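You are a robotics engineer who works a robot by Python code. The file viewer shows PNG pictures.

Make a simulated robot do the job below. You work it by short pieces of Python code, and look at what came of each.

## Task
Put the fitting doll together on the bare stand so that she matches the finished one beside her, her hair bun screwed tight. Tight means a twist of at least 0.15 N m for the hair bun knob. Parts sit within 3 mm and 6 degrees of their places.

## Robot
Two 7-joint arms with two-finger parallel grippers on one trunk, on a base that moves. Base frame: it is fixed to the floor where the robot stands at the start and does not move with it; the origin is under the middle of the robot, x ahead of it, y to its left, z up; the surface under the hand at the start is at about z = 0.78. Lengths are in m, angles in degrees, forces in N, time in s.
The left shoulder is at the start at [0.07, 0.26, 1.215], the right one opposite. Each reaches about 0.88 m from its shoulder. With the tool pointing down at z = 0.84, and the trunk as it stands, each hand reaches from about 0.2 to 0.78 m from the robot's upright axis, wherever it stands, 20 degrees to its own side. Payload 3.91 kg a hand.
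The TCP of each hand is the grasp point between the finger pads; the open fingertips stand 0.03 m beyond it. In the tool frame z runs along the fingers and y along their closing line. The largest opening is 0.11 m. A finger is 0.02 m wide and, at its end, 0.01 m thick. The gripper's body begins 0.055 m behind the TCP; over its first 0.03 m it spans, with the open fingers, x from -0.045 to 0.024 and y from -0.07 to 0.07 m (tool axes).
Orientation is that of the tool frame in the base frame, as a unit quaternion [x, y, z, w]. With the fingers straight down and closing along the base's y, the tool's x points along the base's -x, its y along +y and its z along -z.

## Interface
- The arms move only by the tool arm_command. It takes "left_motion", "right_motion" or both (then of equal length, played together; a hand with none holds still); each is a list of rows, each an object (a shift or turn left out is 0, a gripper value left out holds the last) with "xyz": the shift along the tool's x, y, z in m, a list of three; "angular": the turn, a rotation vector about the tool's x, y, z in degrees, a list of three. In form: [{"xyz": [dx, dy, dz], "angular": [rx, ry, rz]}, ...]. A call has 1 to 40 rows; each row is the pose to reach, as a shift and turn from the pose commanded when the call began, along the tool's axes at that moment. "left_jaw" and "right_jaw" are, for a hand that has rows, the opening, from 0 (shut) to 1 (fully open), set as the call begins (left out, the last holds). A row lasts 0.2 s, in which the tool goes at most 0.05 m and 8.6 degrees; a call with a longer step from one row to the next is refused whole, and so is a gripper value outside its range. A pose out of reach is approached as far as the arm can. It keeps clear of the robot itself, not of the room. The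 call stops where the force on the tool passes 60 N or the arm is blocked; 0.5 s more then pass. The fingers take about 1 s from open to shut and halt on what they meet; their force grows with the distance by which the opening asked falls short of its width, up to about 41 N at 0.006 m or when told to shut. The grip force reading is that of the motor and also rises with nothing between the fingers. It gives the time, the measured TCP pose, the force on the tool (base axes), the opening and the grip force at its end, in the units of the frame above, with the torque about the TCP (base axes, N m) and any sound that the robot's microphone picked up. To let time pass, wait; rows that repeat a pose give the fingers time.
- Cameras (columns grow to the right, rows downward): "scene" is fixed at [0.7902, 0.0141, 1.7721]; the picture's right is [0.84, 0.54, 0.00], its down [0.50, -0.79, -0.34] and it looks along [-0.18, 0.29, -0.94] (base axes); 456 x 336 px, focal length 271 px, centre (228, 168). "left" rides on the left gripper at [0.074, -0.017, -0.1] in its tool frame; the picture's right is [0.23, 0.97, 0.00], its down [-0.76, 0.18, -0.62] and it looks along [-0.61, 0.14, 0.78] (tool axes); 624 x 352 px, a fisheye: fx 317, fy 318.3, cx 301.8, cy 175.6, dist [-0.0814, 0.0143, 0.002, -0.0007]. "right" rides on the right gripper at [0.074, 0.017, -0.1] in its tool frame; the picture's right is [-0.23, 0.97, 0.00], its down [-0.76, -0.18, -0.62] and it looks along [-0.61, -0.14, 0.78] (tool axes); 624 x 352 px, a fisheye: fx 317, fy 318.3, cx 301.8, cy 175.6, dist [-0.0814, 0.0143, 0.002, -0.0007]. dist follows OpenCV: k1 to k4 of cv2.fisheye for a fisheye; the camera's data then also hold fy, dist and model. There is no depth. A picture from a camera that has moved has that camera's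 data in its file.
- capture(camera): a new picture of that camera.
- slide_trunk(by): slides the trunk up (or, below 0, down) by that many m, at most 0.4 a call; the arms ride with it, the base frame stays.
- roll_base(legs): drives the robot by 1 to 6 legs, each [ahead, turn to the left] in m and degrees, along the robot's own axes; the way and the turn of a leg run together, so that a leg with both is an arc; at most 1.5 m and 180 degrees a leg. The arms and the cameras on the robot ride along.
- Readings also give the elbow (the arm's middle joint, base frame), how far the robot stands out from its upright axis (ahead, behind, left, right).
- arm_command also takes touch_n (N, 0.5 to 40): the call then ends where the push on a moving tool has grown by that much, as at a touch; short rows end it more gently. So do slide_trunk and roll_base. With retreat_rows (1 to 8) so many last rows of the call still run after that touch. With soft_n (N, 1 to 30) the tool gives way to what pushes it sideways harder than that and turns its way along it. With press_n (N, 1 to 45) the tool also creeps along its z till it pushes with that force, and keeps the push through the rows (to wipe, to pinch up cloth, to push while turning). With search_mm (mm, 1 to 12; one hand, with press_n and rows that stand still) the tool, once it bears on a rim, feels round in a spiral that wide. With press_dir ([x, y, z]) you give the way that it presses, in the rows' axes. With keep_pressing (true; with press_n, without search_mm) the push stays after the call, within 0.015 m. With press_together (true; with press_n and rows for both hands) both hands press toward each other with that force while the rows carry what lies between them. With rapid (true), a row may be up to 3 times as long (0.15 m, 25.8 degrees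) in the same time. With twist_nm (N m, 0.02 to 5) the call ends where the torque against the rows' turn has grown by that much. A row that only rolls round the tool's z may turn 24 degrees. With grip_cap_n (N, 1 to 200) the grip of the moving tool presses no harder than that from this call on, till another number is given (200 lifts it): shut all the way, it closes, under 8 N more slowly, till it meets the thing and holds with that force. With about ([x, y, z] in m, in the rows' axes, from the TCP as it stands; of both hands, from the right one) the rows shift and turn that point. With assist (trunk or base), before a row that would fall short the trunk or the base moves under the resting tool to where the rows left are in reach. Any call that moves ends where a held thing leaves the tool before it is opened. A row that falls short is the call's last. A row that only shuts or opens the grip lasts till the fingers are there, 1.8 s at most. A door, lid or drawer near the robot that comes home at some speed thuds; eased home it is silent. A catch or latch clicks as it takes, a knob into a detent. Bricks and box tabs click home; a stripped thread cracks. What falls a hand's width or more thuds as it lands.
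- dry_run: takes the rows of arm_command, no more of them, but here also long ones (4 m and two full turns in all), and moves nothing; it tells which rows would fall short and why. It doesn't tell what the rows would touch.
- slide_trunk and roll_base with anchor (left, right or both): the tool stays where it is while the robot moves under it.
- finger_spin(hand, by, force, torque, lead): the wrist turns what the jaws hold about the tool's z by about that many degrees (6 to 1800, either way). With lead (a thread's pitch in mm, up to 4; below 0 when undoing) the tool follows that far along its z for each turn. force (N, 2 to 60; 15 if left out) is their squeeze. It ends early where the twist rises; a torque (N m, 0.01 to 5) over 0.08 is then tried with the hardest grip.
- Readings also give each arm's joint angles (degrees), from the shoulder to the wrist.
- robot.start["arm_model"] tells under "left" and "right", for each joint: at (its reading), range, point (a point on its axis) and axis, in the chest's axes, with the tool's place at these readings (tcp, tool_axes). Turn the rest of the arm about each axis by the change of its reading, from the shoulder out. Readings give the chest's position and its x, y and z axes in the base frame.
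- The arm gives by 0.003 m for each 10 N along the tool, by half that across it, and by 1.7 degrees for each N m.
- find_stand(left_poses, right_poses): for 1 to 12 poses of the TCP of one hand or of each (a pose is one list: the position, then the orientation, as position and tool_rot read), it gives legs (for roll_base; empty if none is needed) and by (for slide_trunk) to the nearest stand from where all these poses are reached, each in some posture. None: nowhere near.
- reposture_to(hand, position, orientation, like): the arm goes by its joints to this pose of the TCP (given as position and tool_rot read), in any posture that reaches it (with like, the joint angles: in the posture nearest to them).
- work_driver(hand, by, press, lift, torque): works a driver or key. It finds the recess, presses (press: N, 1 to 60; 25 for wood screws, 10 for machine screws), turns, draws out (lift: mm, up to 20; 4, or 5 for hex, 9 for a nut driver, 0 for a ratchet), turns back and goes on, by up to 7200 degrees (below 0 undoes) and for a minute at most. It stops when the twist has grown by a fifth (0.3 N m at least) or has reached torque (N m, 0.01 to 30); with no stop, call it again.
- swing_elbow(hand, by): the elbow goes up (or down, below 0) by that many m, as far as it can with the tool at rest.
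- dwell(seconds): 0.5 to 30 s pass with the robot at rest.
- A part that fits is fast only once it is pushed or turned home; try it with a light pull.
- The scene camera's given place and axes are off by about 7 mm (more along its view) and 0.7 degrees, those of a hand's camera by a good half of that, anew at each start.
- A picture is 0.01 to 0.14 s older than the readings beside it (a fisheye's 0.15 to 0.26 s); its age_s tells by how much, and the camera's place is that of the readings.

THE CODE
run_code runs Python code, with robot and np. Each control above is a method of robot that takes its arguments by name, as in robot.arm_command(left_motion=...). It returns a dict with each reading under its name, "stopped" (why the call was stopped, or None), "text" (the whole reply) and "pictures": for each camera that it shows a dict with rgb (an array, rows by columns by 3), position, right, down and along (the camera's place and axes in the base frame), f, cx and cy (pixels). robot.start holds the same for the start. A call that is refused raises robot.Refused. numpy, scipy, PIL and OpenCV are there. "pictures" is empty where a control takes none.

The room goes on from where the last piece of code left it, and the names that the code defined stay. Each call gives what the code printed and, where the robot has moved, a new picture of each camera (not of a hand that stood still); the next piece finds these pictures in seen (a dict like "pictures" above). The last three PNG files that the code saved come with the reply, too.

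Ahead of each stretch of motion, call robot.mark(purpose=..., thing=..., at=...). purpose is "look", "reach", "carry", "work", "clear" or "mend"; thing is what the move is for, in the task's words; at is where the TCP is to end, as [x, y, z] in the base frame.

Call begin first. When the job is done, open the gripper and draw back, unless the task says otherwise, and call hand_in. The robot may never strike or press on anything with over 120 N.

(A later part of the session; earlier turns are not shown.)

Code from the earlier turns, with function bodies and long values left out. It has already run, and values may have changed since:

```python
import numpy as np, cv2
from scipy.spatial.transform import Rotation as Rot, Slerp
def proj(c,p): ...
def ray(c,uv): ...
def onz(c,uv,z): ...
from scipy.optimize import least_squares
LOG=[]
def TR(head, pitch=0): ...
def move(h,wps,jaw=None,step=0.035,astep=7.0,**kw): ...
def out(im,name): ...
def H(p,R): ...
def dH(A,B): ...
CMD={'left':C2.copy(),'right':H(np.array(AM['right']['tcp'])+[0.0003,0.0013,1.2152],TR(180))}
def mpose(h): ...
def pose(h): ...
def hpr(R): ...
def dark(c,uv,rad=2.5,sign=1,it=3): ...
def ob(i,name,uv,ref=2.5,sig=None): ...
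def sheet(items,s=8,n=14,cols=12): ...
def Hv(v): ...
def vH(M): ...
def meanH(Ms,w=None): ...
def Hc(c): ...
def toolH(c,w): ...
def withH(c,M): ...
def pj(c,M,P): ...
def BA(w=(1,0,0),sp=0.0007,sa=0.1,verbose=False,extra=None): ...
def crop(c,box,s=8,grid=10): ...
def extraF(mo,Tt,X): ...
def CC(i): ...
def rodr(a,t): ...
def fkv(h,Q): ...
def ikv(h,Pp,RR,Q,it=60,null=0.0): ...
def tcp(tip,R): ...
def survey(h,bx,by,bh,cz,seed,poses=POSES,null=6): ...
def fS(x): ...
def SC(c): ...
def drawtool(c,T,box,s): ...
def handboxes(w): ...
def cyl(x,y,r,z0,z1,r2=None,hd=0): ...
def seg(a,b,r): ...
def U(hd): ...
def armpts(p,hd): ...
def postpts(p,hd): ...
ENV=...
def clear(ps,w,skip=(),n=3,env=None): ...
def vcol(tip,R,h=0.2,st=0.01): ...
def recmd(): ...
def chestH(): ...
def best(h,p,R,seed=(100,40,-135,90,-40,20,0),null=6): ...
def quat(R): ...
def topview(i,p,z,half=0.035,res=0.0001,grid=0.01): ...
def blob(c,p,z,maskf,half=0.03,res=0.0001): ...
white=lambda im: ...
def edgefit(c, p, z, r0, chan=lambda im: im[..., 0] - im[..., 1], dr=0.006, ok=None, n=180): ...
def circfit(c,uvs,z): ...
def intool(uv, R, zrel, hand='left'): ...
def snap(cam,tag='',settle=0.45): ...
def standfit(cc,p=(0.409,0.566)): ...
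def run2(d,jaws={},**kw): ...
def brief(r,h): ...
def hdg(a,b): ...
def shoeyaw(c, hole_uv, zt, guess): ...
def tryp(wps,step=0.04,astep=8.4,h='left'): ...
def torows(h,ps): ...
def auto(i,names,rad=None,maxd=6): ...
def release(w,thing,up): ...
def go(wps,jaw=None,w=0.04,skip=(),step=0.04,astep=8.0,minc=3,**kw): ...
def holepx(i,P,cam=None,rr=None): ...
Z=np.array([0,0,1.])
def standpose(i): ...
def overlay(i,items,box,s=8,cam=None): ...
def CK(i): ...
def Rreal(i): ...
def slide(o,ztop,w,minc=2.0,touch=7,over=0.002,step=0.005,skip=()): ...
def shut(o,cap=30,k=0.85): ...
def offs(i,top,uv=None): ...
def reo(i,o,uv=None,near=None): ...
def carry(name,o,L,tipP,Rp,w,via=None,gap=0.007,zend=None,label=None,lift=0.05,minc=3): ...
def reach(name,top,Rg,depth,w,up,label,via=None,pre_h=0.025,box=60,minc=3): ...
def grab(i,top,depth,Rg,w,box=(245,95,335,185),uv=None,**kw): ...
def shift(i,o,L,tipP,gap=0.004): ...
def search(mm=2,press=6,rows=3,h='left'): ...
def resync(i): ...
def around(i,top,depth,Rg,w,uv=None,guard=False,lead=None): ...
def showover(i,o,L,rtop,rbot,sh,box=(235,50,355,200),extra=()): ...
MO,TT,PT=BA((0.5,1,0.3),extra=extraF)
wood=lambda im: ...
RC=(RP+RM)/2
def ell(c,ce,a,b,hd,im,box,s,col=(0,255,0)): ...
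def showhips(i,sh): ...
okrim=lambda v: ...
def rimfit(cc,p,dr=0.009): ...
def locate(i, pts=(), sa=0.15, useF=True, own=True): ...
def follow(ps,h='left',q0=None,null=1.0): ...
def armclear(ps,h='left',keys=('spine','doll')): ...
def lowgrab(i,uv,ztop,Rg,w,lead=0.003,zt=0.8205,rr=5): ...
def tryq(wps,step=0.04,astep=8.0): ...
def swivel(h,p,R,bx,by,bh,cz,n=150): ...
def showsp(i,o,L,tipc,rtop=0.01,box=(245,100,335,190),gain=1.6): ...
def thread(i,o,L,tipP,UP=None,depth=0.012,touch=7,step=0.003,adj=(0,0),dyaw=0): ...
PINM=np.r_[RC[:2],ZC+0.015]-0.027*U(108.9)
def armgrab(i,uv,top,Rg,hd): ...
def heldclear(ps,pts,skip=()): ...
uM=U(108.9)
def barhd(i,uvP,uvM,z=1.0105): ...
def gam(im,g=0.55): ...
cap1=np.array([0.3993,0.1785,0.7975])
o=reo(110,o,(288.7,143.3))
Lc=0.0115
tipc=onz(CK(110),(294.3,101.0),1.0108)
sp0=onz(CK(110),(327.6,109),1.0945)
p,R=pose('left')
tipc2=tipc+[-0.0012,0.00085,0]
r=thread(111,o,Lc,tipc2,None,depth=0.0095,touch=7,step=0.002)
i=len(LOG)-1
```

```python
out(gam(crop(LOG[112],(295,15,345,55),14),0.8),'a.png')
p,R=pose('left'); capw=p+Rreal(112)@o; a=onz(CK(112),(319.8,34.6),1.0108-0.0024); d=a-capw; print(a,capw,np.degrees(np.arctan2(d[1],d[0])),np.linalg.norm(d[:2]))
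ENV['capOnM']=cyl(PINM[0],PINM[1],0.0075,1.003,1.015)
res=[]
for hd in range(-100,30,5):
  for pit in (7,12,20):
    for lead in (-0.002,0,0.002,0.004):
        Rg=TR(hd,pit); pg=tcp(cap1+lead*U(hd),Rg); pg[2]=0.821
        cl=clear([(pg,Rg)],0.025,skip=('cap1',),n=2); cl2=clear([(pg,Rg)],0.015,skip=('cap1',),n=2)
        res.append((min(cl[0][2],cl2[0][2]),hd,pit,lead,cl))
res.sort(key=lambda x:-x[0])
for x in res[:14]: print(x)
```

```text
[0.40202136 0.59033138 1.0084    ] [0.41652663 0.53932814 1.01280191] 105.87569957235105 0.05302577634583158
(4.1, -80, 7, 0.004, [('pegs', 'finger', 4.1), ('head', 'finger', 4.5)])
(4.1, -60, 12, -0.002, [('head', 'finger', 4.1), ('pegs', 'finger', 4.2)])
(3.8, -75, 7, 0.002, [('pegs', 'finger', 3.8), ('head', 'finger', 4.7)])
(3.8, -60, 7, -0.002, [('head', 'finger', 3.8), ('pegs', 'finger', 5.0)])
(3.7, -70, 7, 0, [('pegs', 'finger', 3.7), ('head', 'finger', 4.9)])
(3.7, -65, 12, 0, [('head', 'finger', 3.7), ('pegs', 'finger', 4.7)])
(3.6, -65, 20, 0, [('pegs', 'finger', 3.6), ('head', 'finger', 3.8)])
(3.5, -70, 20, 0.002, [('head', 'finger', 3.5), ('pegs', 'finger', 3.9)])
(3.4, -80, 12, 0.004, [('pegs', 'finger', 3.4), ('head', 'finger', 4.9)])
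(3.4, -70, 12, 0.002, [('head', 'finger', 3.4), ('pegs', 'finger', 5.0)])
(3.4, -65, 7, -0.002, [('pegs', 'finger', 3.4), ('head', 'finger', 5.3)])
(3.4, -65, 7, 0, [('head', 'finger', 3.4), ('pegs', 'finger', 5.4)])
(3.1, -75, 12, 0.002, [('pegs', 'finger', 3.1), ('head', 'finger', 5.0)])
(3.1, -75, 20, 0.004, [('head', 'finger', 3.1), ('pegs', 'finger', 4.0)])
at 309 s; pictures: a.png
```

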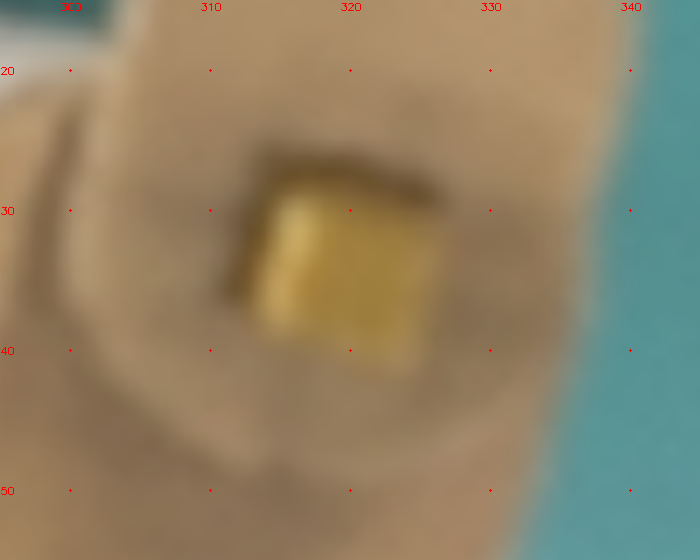

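```python
HD=np.array([0.3863,0.1286,0.804])
L=[]
for k,c in enumerate(LOG):
    try: cc=CK(k) if c['cam']=='left' else c
    except Exception: cc=c
    uv=proj(cc,HD)[0]; v=np.array(cc['position'])-HD; d=np.linalg.norm(v)
    if c['cam']!='scene' and -10<uv[0]<630 and -10<uv[1]<(205 if 90<uv[0]<490 else 330) and v@np.array(cc['along'])<0: L.append((k,c['cam'][0],uv.round(0).tolist(),round(float(d),2),round(float(np.degrees(np.arctan2(v[1],v[0])))),round(float(np.degrees(np.arcsin(v[2]/d))))))
for x in L: print(x)
rr=robot.capture(camera='right'); cR=rr['pictures']['right']; print(cR['position'],cR['along'],proj(cR,HD)[0],mpose('right')[0],hpr(mpose('right')[1]))
out(cR['rgb'],'a.png')
```

```text
(1, 'l', [45.0, 29.0], 0.53, 104, 43)
(7, 'l', [26.0, 118.0], 0.53, 100, 34)
(8, 'l', [117.0, 107.0], 0.41, 92, 54)
(9, 'l', [149.0, 159.0], 0.36, 95, 59)
(12, 'l', [230.0, 42.0], 0.52, 29, 81)
(53, 'l', [34.0, 265.0], 0.34, -11, 31)
(54, 'l', [18.0, 290.0], 0.32, -12, 26)
(55, 'l', [18.0, 290.0], 0.32, -12, 26)
(69, 'l', [522.0, 37.0], 0.37, 55, 28)
(70, 'l', [547.0, 53.0], 0.34, 50, 25)
(71, 'l', [547.0, 53.0], 0.34, 50, 25)
(75, 'l', [80.0, 269.0], 0.27, -2, 42)
(76, 'l', [61.0, 297.0], 0.25, -1, 35)
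(77, 'l', [61.0, 295.0], 0.25, -1, 35)
(78, 'l', [493.0, 34.0], 0.63, 81, 48)
(79, 'l', [494.0, 22.0], 0.63, 84, 47)
(80, 'l', [500.0, 21.0], 0.62, 84, 45)
(81, 'l', [548.0, 12.0], 0.53, 84, 35)
(82, 'l', [548.0, 12.0], 0.53, 84, 35)
(83, 'l', [477.0, 20.0], 0.28, 46, 50)
(84, 'l', [519.0, 17.0], 0.24, 44, 42)
(85, 'l', [518.0, 17.0], 0.24, 45, 42)
(90, 'l', [62.0, 133.0], 0.36, 33, 49)
(91, 'l', [45.0, 138.0], 0.34, 32, 45)
(92, 'l', [46.0, 138.0], 0.34, 32, 45)
(93, 'l', [54.0, 134.0], 0.35, 32, 47)
(97, 'l', [64.0, 15.0], 0.34, 16, 48)
(98, 'l', [64.0, 15.0], 0.34, 16, 48)
(99, 'l', [50.0, 5.0], 0.32, 15, 46)
(100, 'l', [51.0, 6.0], 0.32, 15, 46)
[ 0.288  -0.3952  1.43  ] [ 0.1777 -0.5947 -0.7841] [ 419.00650217 -188.73827521] [ 0.3089 -0.4666  1.3308] (np.float64(119.8419979986327), np.float64(0.09919842846298485), np.float64(-0.05745479324887047))
at 309 s; pictures: a.png
```

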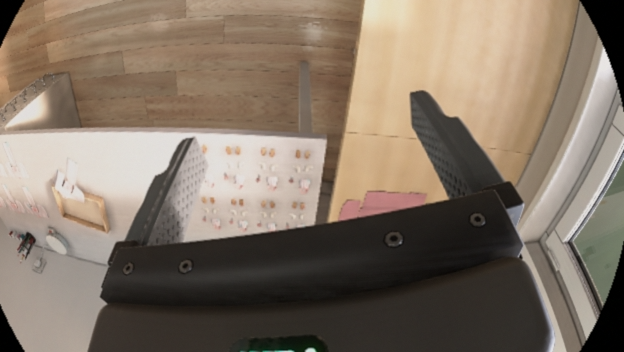

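```python
Rg1=TR(-68,12); lead1=0.001
p0,R0=pose('left'); pre1=tcp(cap1+Z*0.034+lead1*U(-68),Rg1)
w1=[(p0+Z*0.008-uM*0.002,R0,0.01),(p0+Z*0.018-uM*0.012,R0,0.02),(p0+Z*0.018-uM*0.07,R0),(np.array([0.47,0.37,1.02]),TR(75,8)),(np.array([0.465,0.28,0.97]),TR(10,10)),(np.array([0.42,0.21,0.915]),TR(-52,12)),(pre1+[0.003,0.005,0.022],Rg1),(pre1+Z*0.007,Rg1),(pre1+Z*0.001,Rg1),(pre1,Rg1),(pre1,Rg1)]
ps,ok=tryp(w1,0.045,8.4); print(clear(ps[1:],0.024,n=5)); print(pre1, armclear(ps))
print(clear([(np.r_[pre1[:2],0.821],Rg1)],0.023,n=5))
```

```text
31 every row is in reach
[('capOnM', 'finger', 9.6), ('head', 'finger', 10.3), ('chestOn', 'finger', 15.8), ('armOnM', 'finger', 18.9), ('spine', 'body', 25.4)]
[0.39733805 0.18335599 0.86084443] ({'spine': 89, 'doll': 222}, [51.0, 56.0, -110.0, 114.0, -30.0, -38.0, -102.0])
[('head', 'finger', 3.9), ('cap1', 'finger', 4.0), ('pegs', 'finger', 4.7), ('flower', 'finger', 36.9), ('hair', 'finger', 80.0)]
at 309 s; pictures: scene
```

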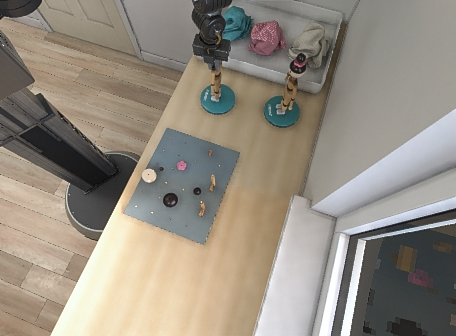

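```python
p0,R0=release(0.024,'shoulder cap',0.018)
robot.mark(purpose='reach',thing='second shoulder cap',at=np.r_[pre1[:2],0.821].tolist())
r=go(w1,jaw=0.024/0.11,w=0.024,step=0.045,astep=8.4)
c=snap('left','pre cap1'); i=len(LOG)-1; uv=proj(CK(i),cap1)[0]; print(uv.round(1))
out(gam(crop(c,(220,10,400,170),5),0.7),'a.png')
```

```text
left t 310.9 ok p [0.4176, 0.5381, 1.0382] d_mm [0.5, 0.1, 2.4] hpr 108.5 7.2 0.0 F [-0.4, 0.5, -0.2] T [-0.02, 0.03, -0.02] w 0.0244 gf 0.0 q [84, 102, -110, 109, -71, -12, 44]
31 every row is in reach
[('capOnM', 'finger', 9.6), ('head', 'finger', 10.3), ('chestOn', 'finger', 15.8)]
left t 317.4 ok p [0.3961, 0.1832, 0.8595] d_mm [-1.2, -0.2, -1.3] hpr -68.2 12.0 -0.3 F [-0.2, -0.2, 0.0] T [0.0, 0.0, 0.03] w 0.0244 gf 0.0 q [53, 56, -114, 114, -28, -38, -102]
pic 113 left pre cap1 t 317.4
[289.4 115.7]
at 317 s; pictures: scene, left, a.png
```

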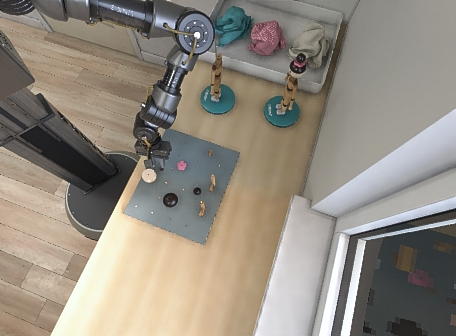

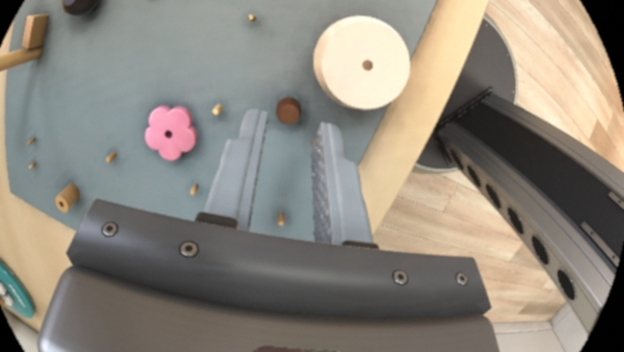

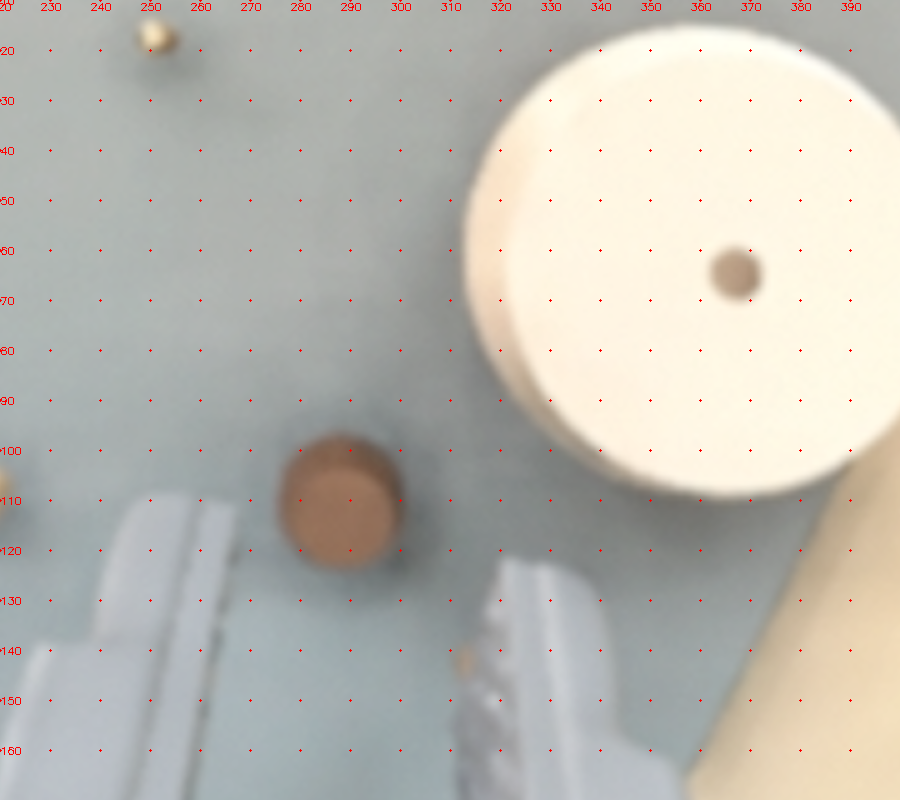

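```python
dz=CMD['left'][2,3]-toolH(LOG[113],(1,1,0.5))[2,3]; print(dz)
cp=onz(CK(113),(288.3,113.5),0.7975+dz); hh=onz(CK(113),(367,64.8),0.8215+dz); print(cp,hh)
print('peg base edge',onz(CK(113),(312,142.5),0.7857+dz),'expected peg px',proj(CK(113),np.r_[0.3742,0.1875,0.787]+np.r_[cp[:2]-cap1[:2],0])[0],proj(CK(113),np.r_[0.3742,0.1875,0.798]+np.r_[cp[:2]-cap1[:2],0])[0])
for q in [(321,65),(340,100),(365,109),(360,16),(410,68)]: print(q,np.linalg.norm(onz(CK(113),q,hh[2])[:2]-hh[:2]).round(4))
for q in [(312.7,60),(320,88)]: print(q,[np.linalg.norm(onz(CK(113),q,z)[:2]-hh[:2]).round(4) for z in (0.80,0.805,0.81,0.815)])
sh=np.r_[cp[:2]-cap1[:2],0]
env=dict(head=cyl(hh[0],hh[1],0.026,0.795,0.823),pegs=ENV['pegs']+sh)
for hd in (-60,-64,-68,-72,-76):
  print(hd,[ (ld,[x[2] for x in sorted(clear([(np.r_[tcp(cp+ld*U(hd),TR(hd,12))[:2],0.8215],TR(hd,12))],0.023,env=env))]) for ld in (-0.002,0,0.002)])
```

```text
0.0011644563634531924
[0.4008053  0.17746696 0.79866446] [0.38670876 0.12799355 0.82266446]
peg base edge [0.375344   0.18801297 0.78686446] expected peg px [312.93297399 140.42720777] [314.27264661 146.78864192]
(321, 65) 0.0233
(340, 100) 0.0231
(365, 109) 0.0235
(360, 16) 0.0257
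(410, 68) 0.0237
(312.7, 60) [np.float64(0.0257), np.float64(0.026), np.float64(0.0264), np.float64(0.0268)]
(320, 88) [np.float64(0.0274), np.float64(0.0272), np.float64(0.0271), np.float64(0.0269)]
-60 [(-0.002, [5.9, 4.3]), (0, [4.2, 6.3]), (0.002, [2.6, 8.3])]
-64 [(-0.002, [6.9, 3.2]), (0, [5.1, 5.1]), (0.002, [3.3, 7.1])]
-68 [(-0.002, [8.0, 1.9]), (0, [6.1, 3.8]), (0.002, [4.4, 5.8])]
-72 [(-0.002, [9.3, 0.5]), (0, [7.3, 2.5]), (0.002, [5.4, 4.4])]
-76 [(-0.002, [10.6, 0.1]), (0, [8.6, 1.1]), (0.002, [6.7, 3.0])]
at 317 s; pictures: none, as the robot has not moved
```

```python
t1=lowgrab(113,(288.3,113.5),0.7975,Rg1,0.0244,lead=0.001,zt=0.8207); i=len(LOG)-1
print(proj(CK(i),t1)[0].round(1))
out(gam(crop(LOG[i],(240,70,360,190),7),0.7),'a.png')
```

```text
[0.4008 0.1775 0.7987] [0.3992 0.1825 0.8219]
left t 319.7 ok p [0.3982, 0.183, 0.8214] d_mm [-1.0, 0.5, -0.5] hpr -68.2 12.0 -0.3 F [-0.1, 0.6, 0.1] T [-0.01, -0.01, -0.01] w 0.0244 gf 0.1 q [49, 52, -114, 107, -22, -36, -106]
pic 114 left around t 319.7
[290.7 139.6]
at 320 s; pictures: scene, left, a.png
```

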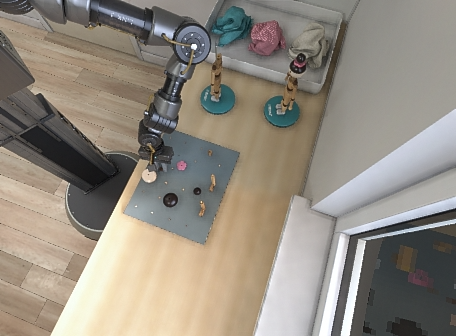

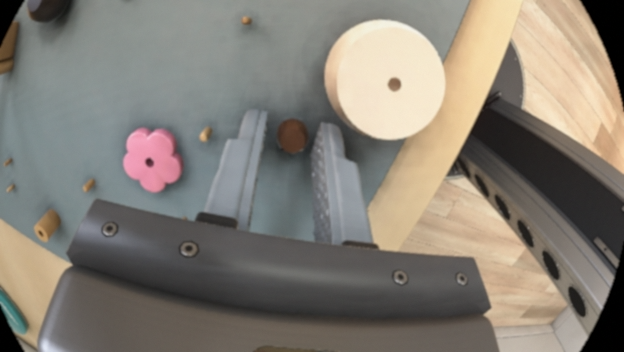

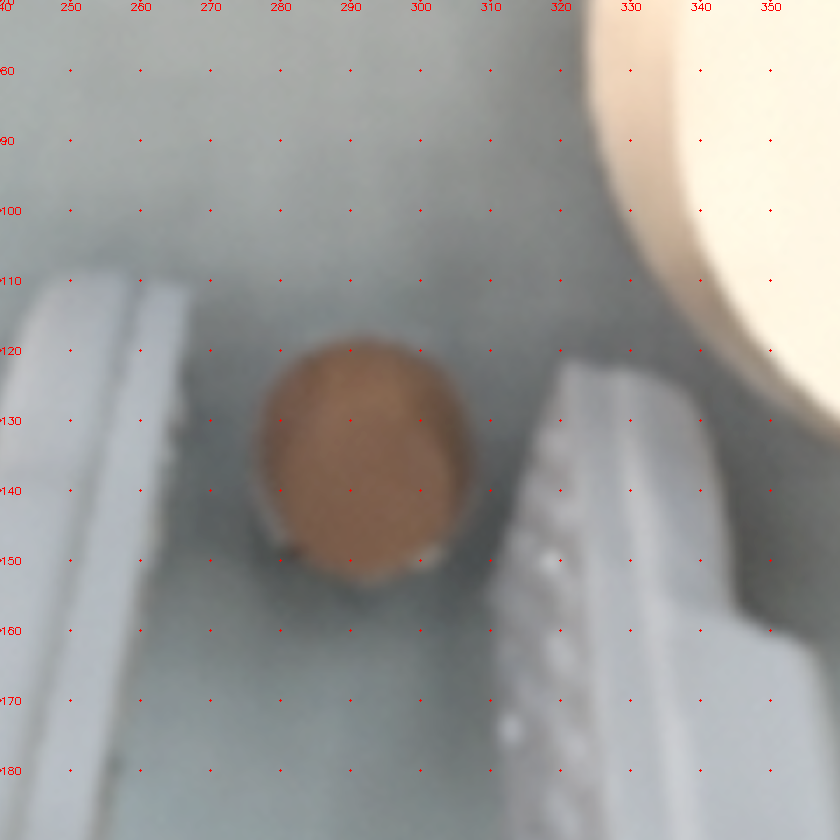

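```python
o=offs(114,t1,(292,141))
i=shut(o,cap=200)
out(gam(crop(LOG[i],(250,100,330,175),10),0.6),'a.png')
p0,R0=pose('left'); ENV.pop('cap1',None)
for P_,hd,pit in [((0.27,0.17,0.86),-75,12),((0.26,0.16,0.85),-80,12),((0.28,0.18,0.85),-70,12),((0.27,0.19,0.85),-65,20)]:
    R=TR(hd,pit); T=H(np.array(P_),R)@MO['left']; cc=withH(LOG[i],T); v=T[:3,3]-HD
    print(P_,hd,tryq([(p0+Z*0.05,R0),(np.array([0.34,0.20,0.88]),R),(np.array(P_),R)]),proj(cc,HD)[0].round(0),np.degrees(np.arctan2(v[1],v[0])).round(0),np.degrees(np.arcsin(v[2]/np.linalg.norm(v))).round(0),np.linalg.norm(v).round(3))
```

```text
px [292 141] in tool mm [-0.2  1.2 23.7]
left t 320.7 ok p [0.3977, 0.183, 0.8208] d_mm [-0.8, 0.8, -1.1] hpr -68.2 12.0 -0.3 F [0.7, -0.9, 0.8] T [-0.02, 0.0, 0.03] w 0.0145 gf 41.1 q [49, 52, -114, 107, -22, -36, -106]
pic 115 left gripped t 320.7
(0.27, 0.17, 0.86) -75 OK 6 [142.  -9.] -174.0 62.0 0.195
(0.26, 0.16, 0.85) -80 OK 7 [106.  19.] -168.0 57.0 0.195
(0.28, 0.18, 0.85) -70 OK 6 [171. -34.] 178.0 65.0 0.18
(0.27, 0.19, 0.85) -65 OK 6 [188. -50.] 161.0 61.0 0.194
at 321 s; pictures: scene, left, a.png
```

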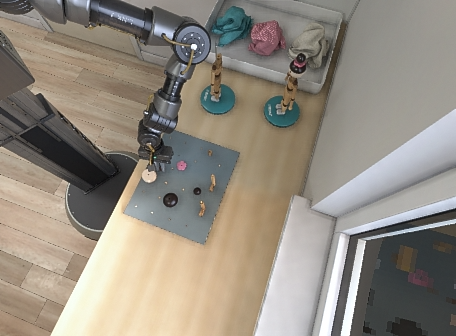

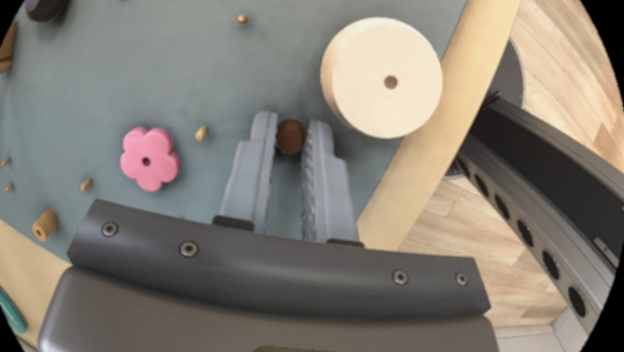

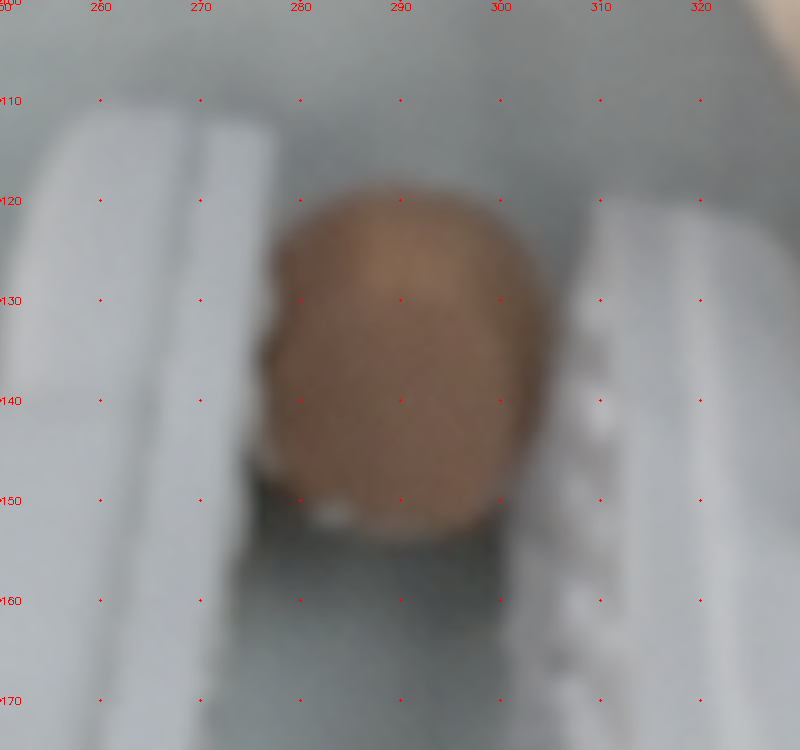

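```python
o=reo(115,o,(289.4,142.0)); UP=Rreal(115).T@Z
cands=[]
for x in (0.27,0.29):
 for y in (0.15,0.18,0.21):
  for hd in (-70,-85,-100):
   for pit in (0,12):
    for ro in (0,15,25):
        R=TR(hd,pit); R=Rot.from_rotvec(np.radians(ro)*U(hd)).as_matrix()@R
        P_=np.array([x,y,0.84]); T=H(P_,R)@MO['left']; cc=withH(LOG[115],T); v=T[:3,3]-HD; uv=proj(cc,HD)[0]
        if 50<uv[0]<225 and 40<uv[1]<150: cands.append((round(float(np.degrees(np.arcsin(v[2]/np.linalg.norm(v))))),round(float(np.degrees(np.arctan2(v[1],v[0])))),x,y,hd,pit,ro,uv.round(0).tolist(),R[:,2].round(2).tolist()))
for c_ in sorted(cands)[:25]: print(c_)
```

```text
px [289.4 142. ] in tool mm [-1.   0.1 23.5]
(38, -162, 0.27, 0.15, -100, 0, 25, [158.0, 69.0], [0.42, -0.07, -0.91])
(42, -170, 0.27, 0.15, -100, 12, 25, [157.0, 93.0], [0.37, -0.28, -0.89])
(42, -160, 0.29, 0.15, -100, 0, 25, [178.0, 71.0], [0.42, -0.07, -0.91])
(42, -159, 0.27, 0.15, -100, 0, 15, [131.0, 77.0], [0.25, -0.04, -0.97])
(42, 179, 0.27, 0.18, -100, 12, 25, [157.0, 50.0], [0.37, -0.28, -0.89])
(44, -166, 0.27, 0.15, -85, 12, 25, [166.0, 50.0], [0.43, -0.17, -0.89])
(45, -169, 0.29, 0.15, -100, 12, 25, [176.0, 94.0], [0.37, -0.28, -0.89])
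(46, -168, 0.27, 0.15, -100, 12, 15, [130.0, 97.0], [0.21, -0.25, -0.94])
(46, -156, 0.29, 0.15, -100, 0, 15, [153.0, 78.0], [0.25, -0.04, -0.97])
(46, -153, 0.27, 0.15, -100, 0, 0, [91.0, 96.0], [0.0, 0.0, -1.0])
(46, 179, 0.29, 0.18, -100, 12, 25, [177.0, 48.0], [0.37, -0.28, -0.89])
(47, -180, 0.27, 0.18, -100, 12, 15, [129.0, 52.0], [0.21, -0.25, -0.94])
(48, -164, 0.29, 0.15, -85, 12, 25, [186.0, 56.0], [0.43, -0.17, -0.89])
(49, -166, 0.27, 0.18, -100, 0, 0, [82.0, 48.0], [0.0, 0.0, -1.0])
(49, -164, 0.27, 0.15, -85, 12, 15, [139.0, 51.0], [0.27, -0.19, -0.94])
(50, -166, 0.29, 0.15, -100, 12, 15, [152.0, 97.0], [0.21, -0.25, -0.94])
(51, -180, 0.29, 0.18, -100, 12, 15, [151.0, 49.0], [0.21, -0.25, -0.94])
(51, -150, 0.27, 0.15, -85, 0, 0, [94.0, 46.0], [0.0, 0.0, -1.0])
(51, -149, 0.29, 0.15, -100, 0, 0, [117.0, 93.0], [0.0, 0.0, -1.0])
(52, -162, 0.27, 0.15, -100, 12, 0, [92.0, 107.0], [-0.04, -0.2, -0.98])
(53, -177, 0.27, 0.18, -100, 12, 0, [87.0, 58.0], [-0.04, -0.2, -0.98])
(53, -162, 0.29, 0.15, -85, 12, 15, [162.0, 57.0], [0.27, -0.19, -0.94])
(54, -163, 0.29, 0.18, -100, 0, 0, [108.0, 42.0], [0.0, 0.0, -1.0])
(55, -144, 0.29, 0.15, -85, 0, 0, [123.0, 50.0], [0.0, 0.0, -1.0])
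(56, -161, 0.27, 0.15, -85, 12, 0, [100.0, 56.0], [0.02, -0.21, -0.98])
at 321 s; pictures: none, as the robot has not moved
```

```python
p0,R0=pose('left')
def TRR(hd,pit,ro): return Rot.from_rotvec(np.radians(ro)*U(hd)).as_matrix()@TR(hd,pit)
PL=np.array([0.277,0.163,0.845]); RL=TRR(-92,10,22)
wL=[(p0+Z*0.014,R0,0.007),(p0+Z*0.04+[-0.003,0.004,0],R0,0.026),(np.array([0.35,0.195,0.868]),TRR(-78,11,8)),(PL+[0.012,0.004,0.003],RL),(PL+[0.002,0,0],RL),(PL,RL)]
T=H(PL,RL)@MO['left']; print(proj(withH(LOG[115],T),HD)[0])
robot.mark(purpose='look',thing="head's face",at=PL.tolist())
r=go(wL,w=0.016,minc=2)
c=snap('left','face look',settle=0.6); i=len(LOG)-1; uv=proj(CK(i),HD)[0]
out(crop(c,(uv[0]-50,uv[1]-50,uv[0]+50,uv[1]+50),9),'a.png')
```

```text
[166.30570144  47.79815119]
11 left hand would fall short: row 9, 10, 11 (row 9: joint 7 at its end (1 is at the shoulder); short by 0.021 m and 6.0 degrees; another posture of the arm reaches the last pose; with assist the robot l
[('head', 'finger', 4.0), ('pegs', 'finger', 10.2), ('flower', 'finger', 41.7)]
Traceback (most recent call last):
  File "code146", line 7, in <module>
    r=go(wL,w=0.016,minc=2)
  File "code41", line 9, in go
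    if not ok or cl[0][2]<minc: raise RuntimeError('path not ok')
                                ^^^^^^^^^^^^^^^^^^^^^^^^^^^^^^^^^
RuntimeError: path not ok
at 321 s; pictures: scene
```

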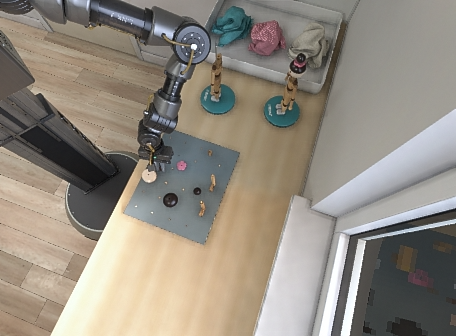

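```python
for P_,a in [((0.277,0.15,0.845),(-85,10,15)),((0.27,0.14,0.845),(-80,8,15)),((0.27,0.14,0.845),(-80,8,0)),((0.26,0.14,0.845),(-80,0,0)),((0.27,0.13,0.845),(-75,0,10)),((0.27,0.12,0.845),(-70,0,15)),((0.27,0.15,0.845),(-90,0,0)),((0.27,0.15,0.845),(-90,0,12)),((0.27,0.11,0.845),(-65,5,20))]:
    PL=np.array(P_); RL=TRR(*a)
    wL=[(p0+Z*0.014,R0,0.007),(p0+Z*0.04+[-0.003,0.004,0],R0,0.026),(np.array([0.345,0.19,0.868]),TRR((a[0]-68)/2,(a[1]+12)/2,a[2]*0.4)),(PL+[0.012,0.006,0.003],RL),(PL+[0.002,0,0],RL),(PL,RL)]
    T=H(PL,RL)@MO['left']; v=T[:3,3]-HD
    print(P_,a,tryq(wL)[:70],proj(withH(LOG[115],T),HD)[0].round(0),round(float(np.degrees(np.arcsin(v[2]/np.linalg.norm(v))))),round(float(np.degrees(np.arctan2(v[1],v[0])))))
```

```text
(0.277, 0.15, 0.845) (-85, 10, 15) OK 10 [151.  49.] 50 -162
(0.27, 0.14, 0.845) (-80, 8, 15) OK 10 [145.  44.] 49 -156
(0.27, 0.14, 0.845) (-80, 8, 0) OK 10 [104.  51.] 56 -152
(0.26, 0.14, 0.845) (-80, 0, 0) OK 11 [88. 41.] 50 -147
(0.27, 0.13, 0.845) (-75, 0, 10) OK 11 [130.  34.] 49 -143
(0.27, 0.12, 0.845) (-70, 0, 15) OK 11 [144.  30.] 47 -139
(0.27, 0.15, 0.845) (-90, 0, 0) OK 10 [96. 60.] 50 -151
(0.27, 0.15, 0.845) (-90, 0, 12) OK 10 [130.  48.] 46 -155
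(0.27, 0.11, 0.845) (-65, 5, 20) OK 11 [158.  36.] 46 -140
at 321 s; pictures: scene
```

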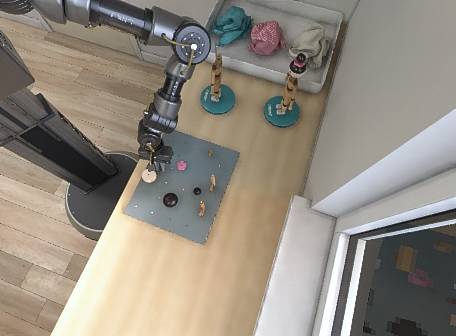

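```python
PL=np.array([0.27,0.148,0.845]); a=(-88,0,12); RL=TRR(*a)
wL=[(p0+Z*0.014,R0,0.007),(p0+Z*0.04+[-0.003,0.004,0],R0,0.026),(np.array([0.345,0.19,0.868]),TRR((a[0]-68)/2,(a[1]+12)/2,a[2]*0.4)),(PL+[0.012,0.006,0.003],RL),(PL+[0.002,0,0],RL),(PL,RL)]
robot.mark(purpose='look',thing="head's face",at=PL.tolist())
r=go(wL,w=0.016,minc=2)
c=snap('left','face look',settle=0.6); i=len(LOG)-1; uv=proj(CK(i),HD)[0]
out(crop(c,(uv[0]-50,max(0,uv[1]-45),uv[0]+50,uv[1]+50),9),'a.png')
```

```text
10 every row is in reach
[('head', 'finger', 4.0), ('pegs', 'finger', 10.2), ('flower', 'finger', 41.7)]
left t 323.2 ok p [0.2691, 0.149, 0.8431] d_mm [-0.9, 1.0, -1.9] hpr -88.2 0.0 -12.2 F [-0.3, 0.4, 0.2] T [0.03, 0.0, 0.0] w 0.0145 gf 40.5 q [45, 26, -122, 120, -76, -71, -56]
pic 116 left face look t 323.2
at 323 s; pictures: scene, left, a.png
```

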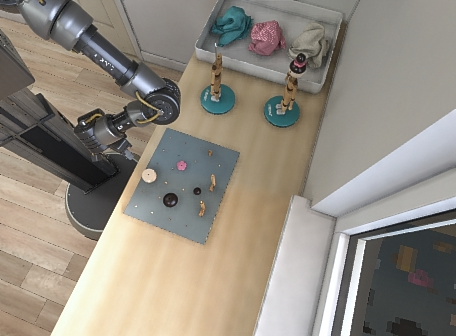

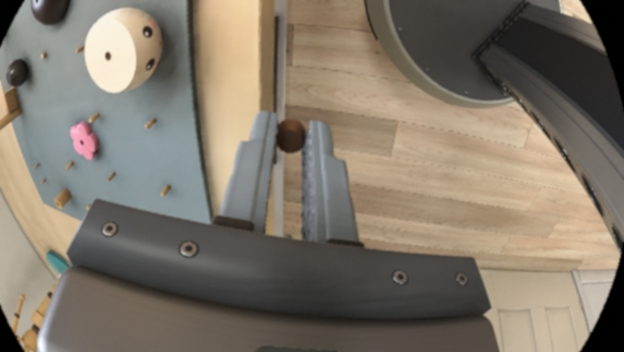

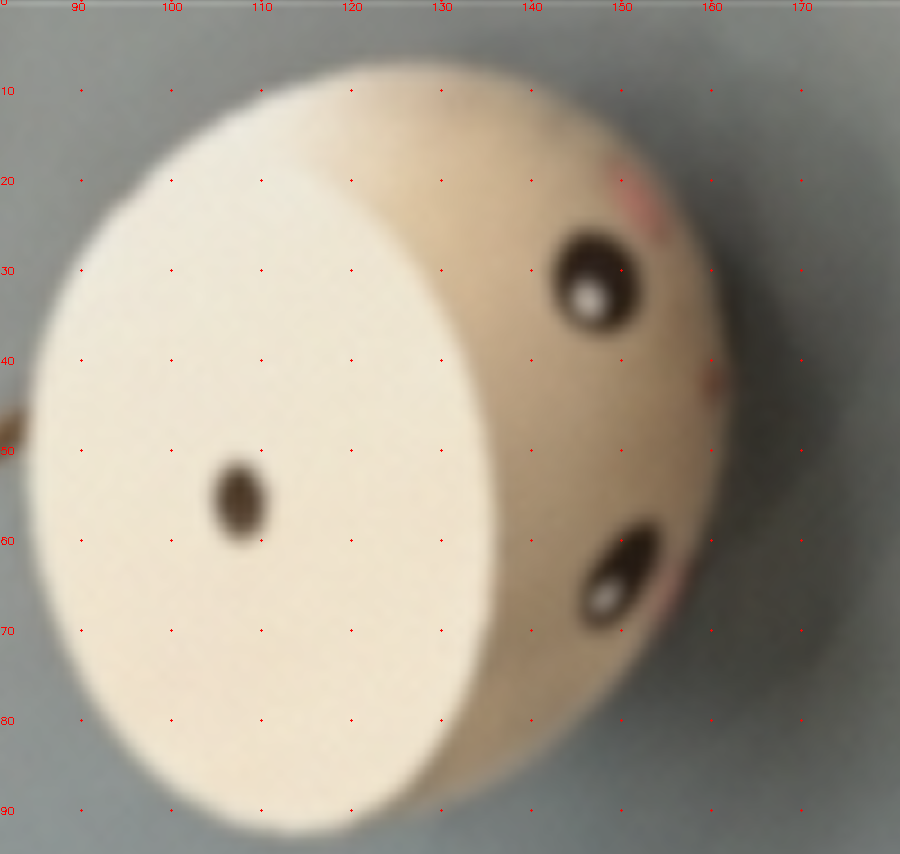

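```python
cc=CK(116); zt=0.8215+(CMD['left'][2,3]-toolH(LOG[116],(1,1,0.5))[2,3])
h0=onz(cc,(107.7,55.7),zt); print(h0)
rim=[(84.2,52),(88,31),(88,72),(100,88),(114,92.4),(131,78),(136,58),(133,39),(123,24)]
Q=np.array([onz(cc,q,zt) for q in rim]); print(np.linalg.norm(Q[:,:2]-h0[:2],axis=1).round(4))
sil=[(128,7),(145,12.5),(157,26),(162.2,43),(158.5,63),(148,78),(135,87.3)]
C0=np.array(cc['position'])
def fs(x):
    ce=np.r_[h0[:2],x[0]]; return [np.linalg.norm(np.cross(ce-C0,ray(cc,q)/np.linalg.norm(ray(cc,q))))-x[1] for q in sil]
s=least_squares(fs,[0.808,0.027]); print(s.x,s.fun.round(4))
def sph(cc,uv,ce,r):
    d=ray(cc,uv); d=d/np.linalg.norm(d); C0=np.array(cc['position']); b=d@(ce-C0); k=b*b-((ce-C0)@(ce-C0)-r*r); t=b-np.sqrt(max(k,0)); v=C0+t*d-ce
    return round(float(np.degrees(np.arctan2(v[1],v[0]))%360),1),round(float(v[2]*1000),1)
for dr in (0,0.0005):
    print([sph(cc,q,np.r_[h0[:2],s.x[0]],s.x[1]+dr) for q in [(147.2,31.2),(150,63.8),(160,42.5),(152,22),(155.7,66)]])
```

```text
[0.38844198 0.12948672 0.82341413]
[0.0231 0.0236 0.0238 0.0237 0.0231 0.0222 0.0231 0.0236 0.0232]
[0.8116194  0.02627326] [-0.0001 -0.0004 -0.0005  0.0003  0.0006  0.0003 -0.0002]
[(213.8, 1.7), (170.9, 1.9), (192.3, -9.2), (224.2, -6.8), (157.9, -7.9)]
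[(213.7, 2.2), (171.8, 2.6), (192.9, -8.0), (223.5, -5.8), (161.5, -5.6)]
at 323 s; pictures: none, as the robot has not moved
```

```python
FACE=192.5
RpP=TR(-68,12); uP=U(-68)
PINP2=np.r_[RC[:2]+0.027*U(106)[:2],1.0103]
ptC=PINP2+Z*(Lc+0.005)-RpP@o; pvC=ptC-uP*0.018; print(ptC,pvC)
wP=[(np.array([0.285,0.22,0.89]),TRR(-75,6,5)),(np.array([0.305,0.36,0.97]),TR(-60,12)),(np.array([0.31,0.50,1.04]),TR(-58,12)),(np.array([0.335,0.595,1.058]),TR(-64,12)),(pvC+[-0.02,0.003,0.004],RpP),(pvC+[-0.004,0.001,0.001],RpP),(pvC,RpP),(pvC,RpP)]
ps,ok=tryp(wP,0.045,8.3); print(clear(ps[1:],0.016,n=5)); print(armclear(ps))
print(tryq(wP+[(ptC,RpP),(ptC-Z*0.014,RpP)],0.045))
```

```text
[0.40017986 0.59560268 1.04999599] [0.39343694 0.61229199 1.04999599]
17 every row is in reach
[('chestOn', 'finger', 12.7), ('armOnP', 'finger', 14.8), ('spine', 'finger', 30.1), ('capOnM', 'finger', 52.2), ('armOnM', 'finger', 54.3)]
({'spine': 107, 'doll': 233}, [38.0, 110.0, -93.0, 94.0, -29.0, 23.0, -146.0])
OK 19
at 323 s; pictures: scene
```

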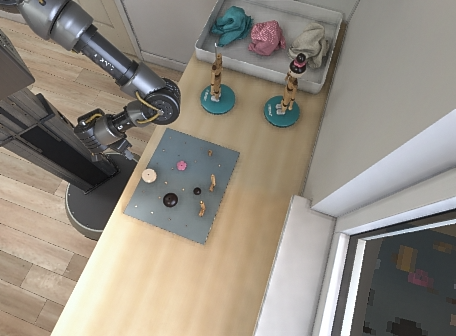

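```python
robot.mark(purpose='carry',thing='second shoulder cap',at=(ptC-Z*0.012).tolist())
r=go(wP,w=0.016,step=0.045,astep=8.3)
c=snap('left','cap before pin P',settle=0.6); i=len(LOG)-1
print(proj(CK(i),PINP2)[0].round(1), dH(LOG[i]['cmd'],locate(i)))
out(gam(crop(LOG[i],(255,0,365,165),6),0.7),'a.png')
```

```text
17 every row is in reach
[('chestOn', 'finger', 12.7), ('armOnP', 'finger', 14.8), ('spine', 'finger', 30.1)]
left t 326.9 ok p [0.3939, 0.6117, 1.05] d_mm [0.5, -0.6, 0.0] hpr -68.1 11.7 -0.1 F [-0.2, -0.7, 0.4] T [0.03, 0.0, 0.02] w 0.0145 gf 40.9 q [34, 110, -91, 94, -27, 23, -145]
pic 117 left cap before pin P t 326.9
locate: tool - cmd mm [0.1 0.2 0.2] rot [-0.05  0.08  0.21] sd [0.6 0.7 0.3] n 94 85 pt res []
[296.5  97.7] ([-0.14, -0.21, -0.2], [0.04, -0.2, -0.08])
at 327 s; pictures: scene, left, a.png
```

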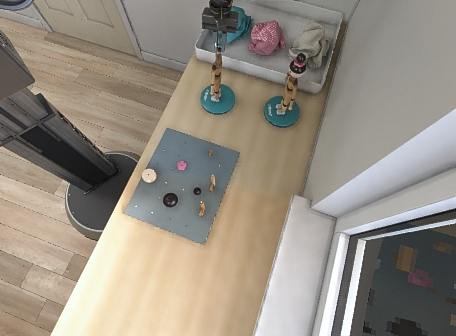

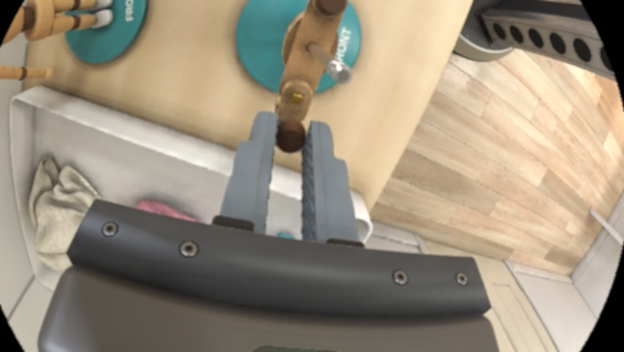

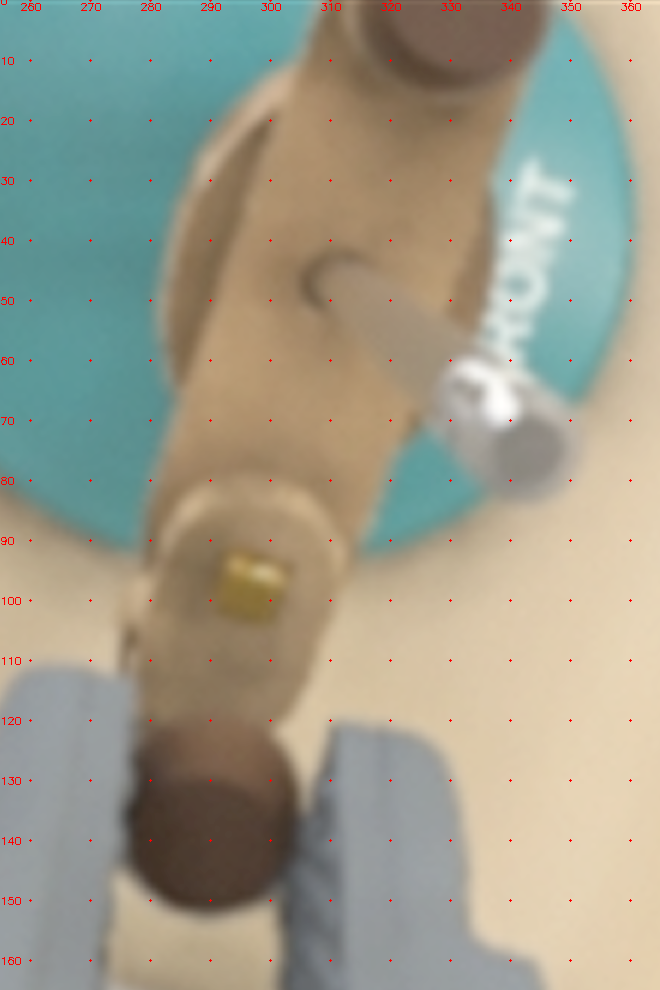

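```python
o=reo(117,o,(289.3,141.0))
tipc=onz(CK(117),(297.1,98.6),1.0105); print(tipc, onz(CK(117),(343.2,75.3),1.0935),onz(CK(117),(311.5,47.5),0.9953))
i=shift(117,o,Lc,tipc,gap=0.004)
print(dH(LOG[i]['cmd'],locate(i)))
out(gam(crop(LOG[i],(255,10,365,175),6),0.7),'a.png')
```

```text
px [289.3 141. ] in tool mm [-0.5 -0.  23.6]
[0.40109638 0.59209714 1.0105    ] [0.40861292 0.56623658 1.0935    ] [0.40867968 0.56649902 0.9953    ]
shift mm [  6.  -16.2  -4.8]
left t 328.3 ok p [0.4002, 0.5954, 1.049] d_mm [0.8, -0.7, -0.2] hpr -68.1 11.8 -0.1 F [-0.9, -0.5, -0.8] T [0.02, 0.01, -0.03] w 0.0145 gf 41.0 q [34, 110, -90, 97, -28, 21, -144]
pic 118 left shifted t 328.3
locate: tool - cmd mm [-0.1  1.4 -0.2] rot [-0.05  0.1   0.19] sd [0.6 0.7 0.2] n 109 91 pt res []
([-1.39, -0.42, -0.1], [-0.02, -0.13, -0.09])
at 328 s; pictures: scene, left, a.png
```

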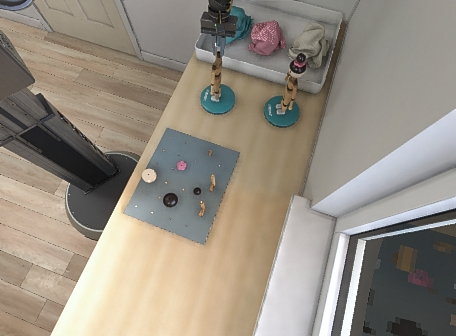

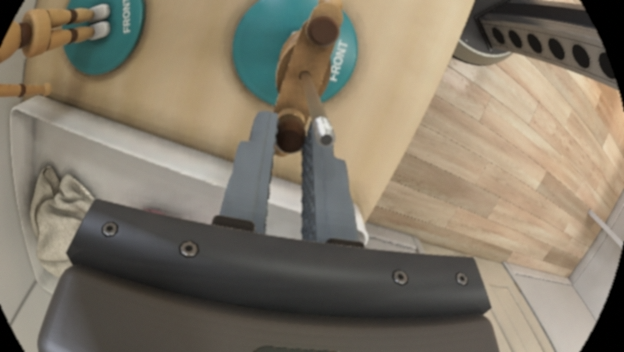

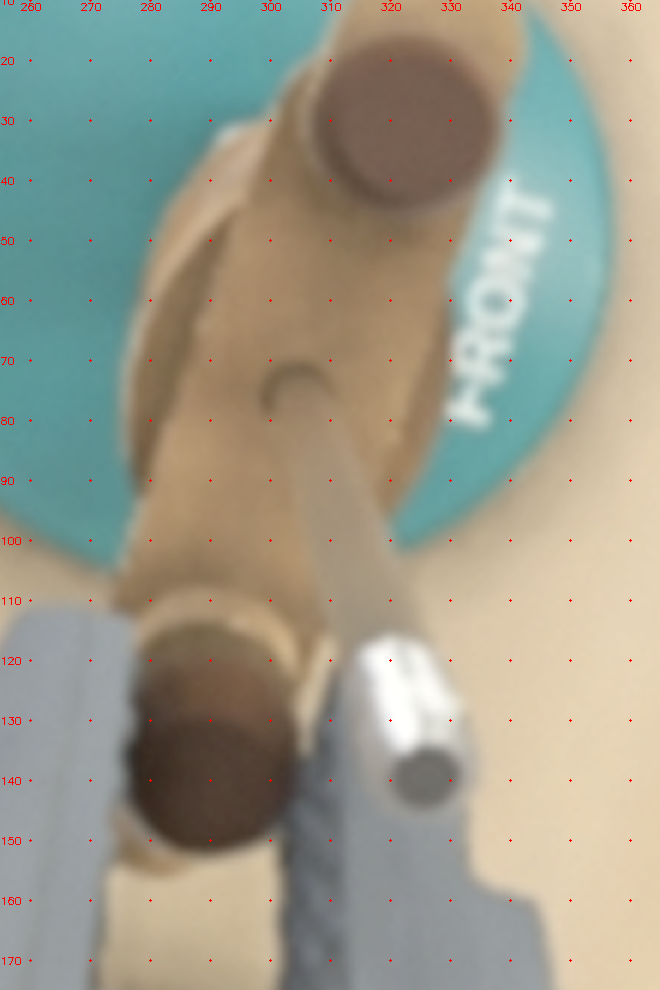

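```python
d1=onz(CK(118),(325.8,139.4),1.0935)-onz(CK(117),(343.2,75.3),1.0935); d2=onz(CK(118),(304.5,75.8),0.9953)-onz(CK(117),(311.5,47.5),0.9953)
print((d1*1000).round(2),(d2*1000).round(2))
dd=(d1+d2)/2
assert np.linalg.norm(d1-d2)<0.0012
tipc2=tipc+dd
r=thread(118,o,Lc,tipc2,None,depth=0.0095,touch=8,step=0.002)
c=snap('left','cap on pin P'); i=len(LOG)-1
print(r['stopped'])
out(gam(crop(LOG[i],(255,10,365,175),6),0.7),'a.png')
```

```text
[ 0.09 -0.73  0.  ] [ 0.07 -1.05  0.  ]
foot to tip mm [ 0.1 -0.9 -4. ]
left t 330.2 ok p [0.3995, 0.5957, 1.0388] d_mm [0.0, 0.5, 3.1] hpr -68.0 11.6 -0.2 F [0.3, 0.1, 5.3] T [0.02, -0.03, -0.04] w 0.0145 gf 40.8 q [34, 109, -91, 96, -27, 20, -144]
foot below tip mm 6.4
pic 119 left cap on pin P t 330.2
None
at 330 s; pictures: scene, left, a.png
```

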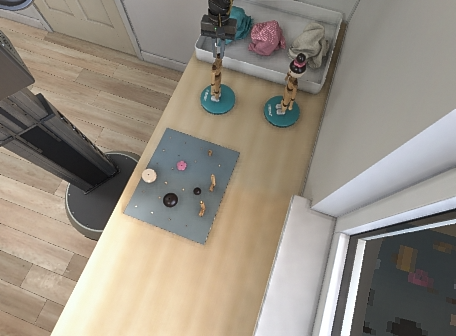

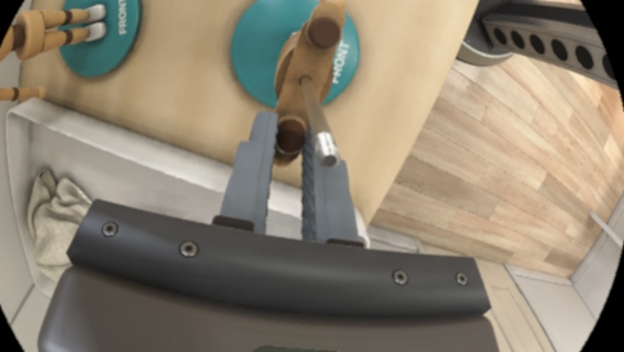

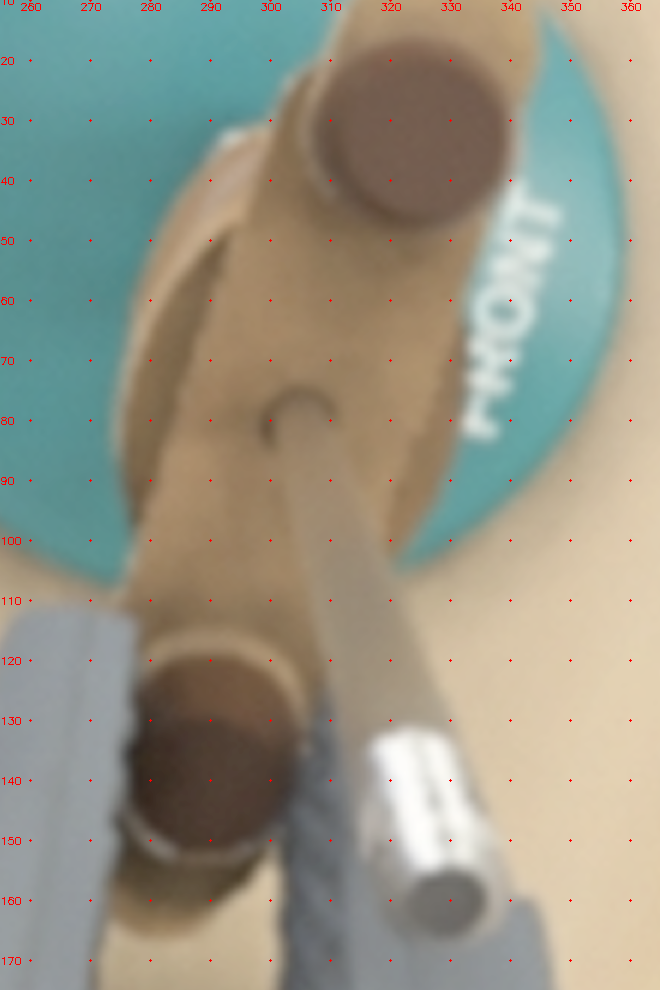

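```python
p,R=pose('left'); robot.mark(purpose='work',thing='second shoulder cap',at=(mpose('left')[0]-Z*0.001).tolist())
r=move('left',[(p-Z*0.0025,R,0.0013)],touch_n=10)
print([l for l in r['text'].split('\n') if 'heard' in l])
```

```text
left t 331.0 ok p [0.3994, 0.5968, 1.0379] d_mm [-0.1, 1.6, 4.7] hpr -68.1 11.7 -0.5 F [0.6, 2.8, 9.8] T [-0.02, -0.01, 0.0] w 0.0144 gf 41.2 q [34, 109, -91, 96, -26, 20, -144]
   > heard: snap
['heard: snap']
at 331 s; pictures: scene
```

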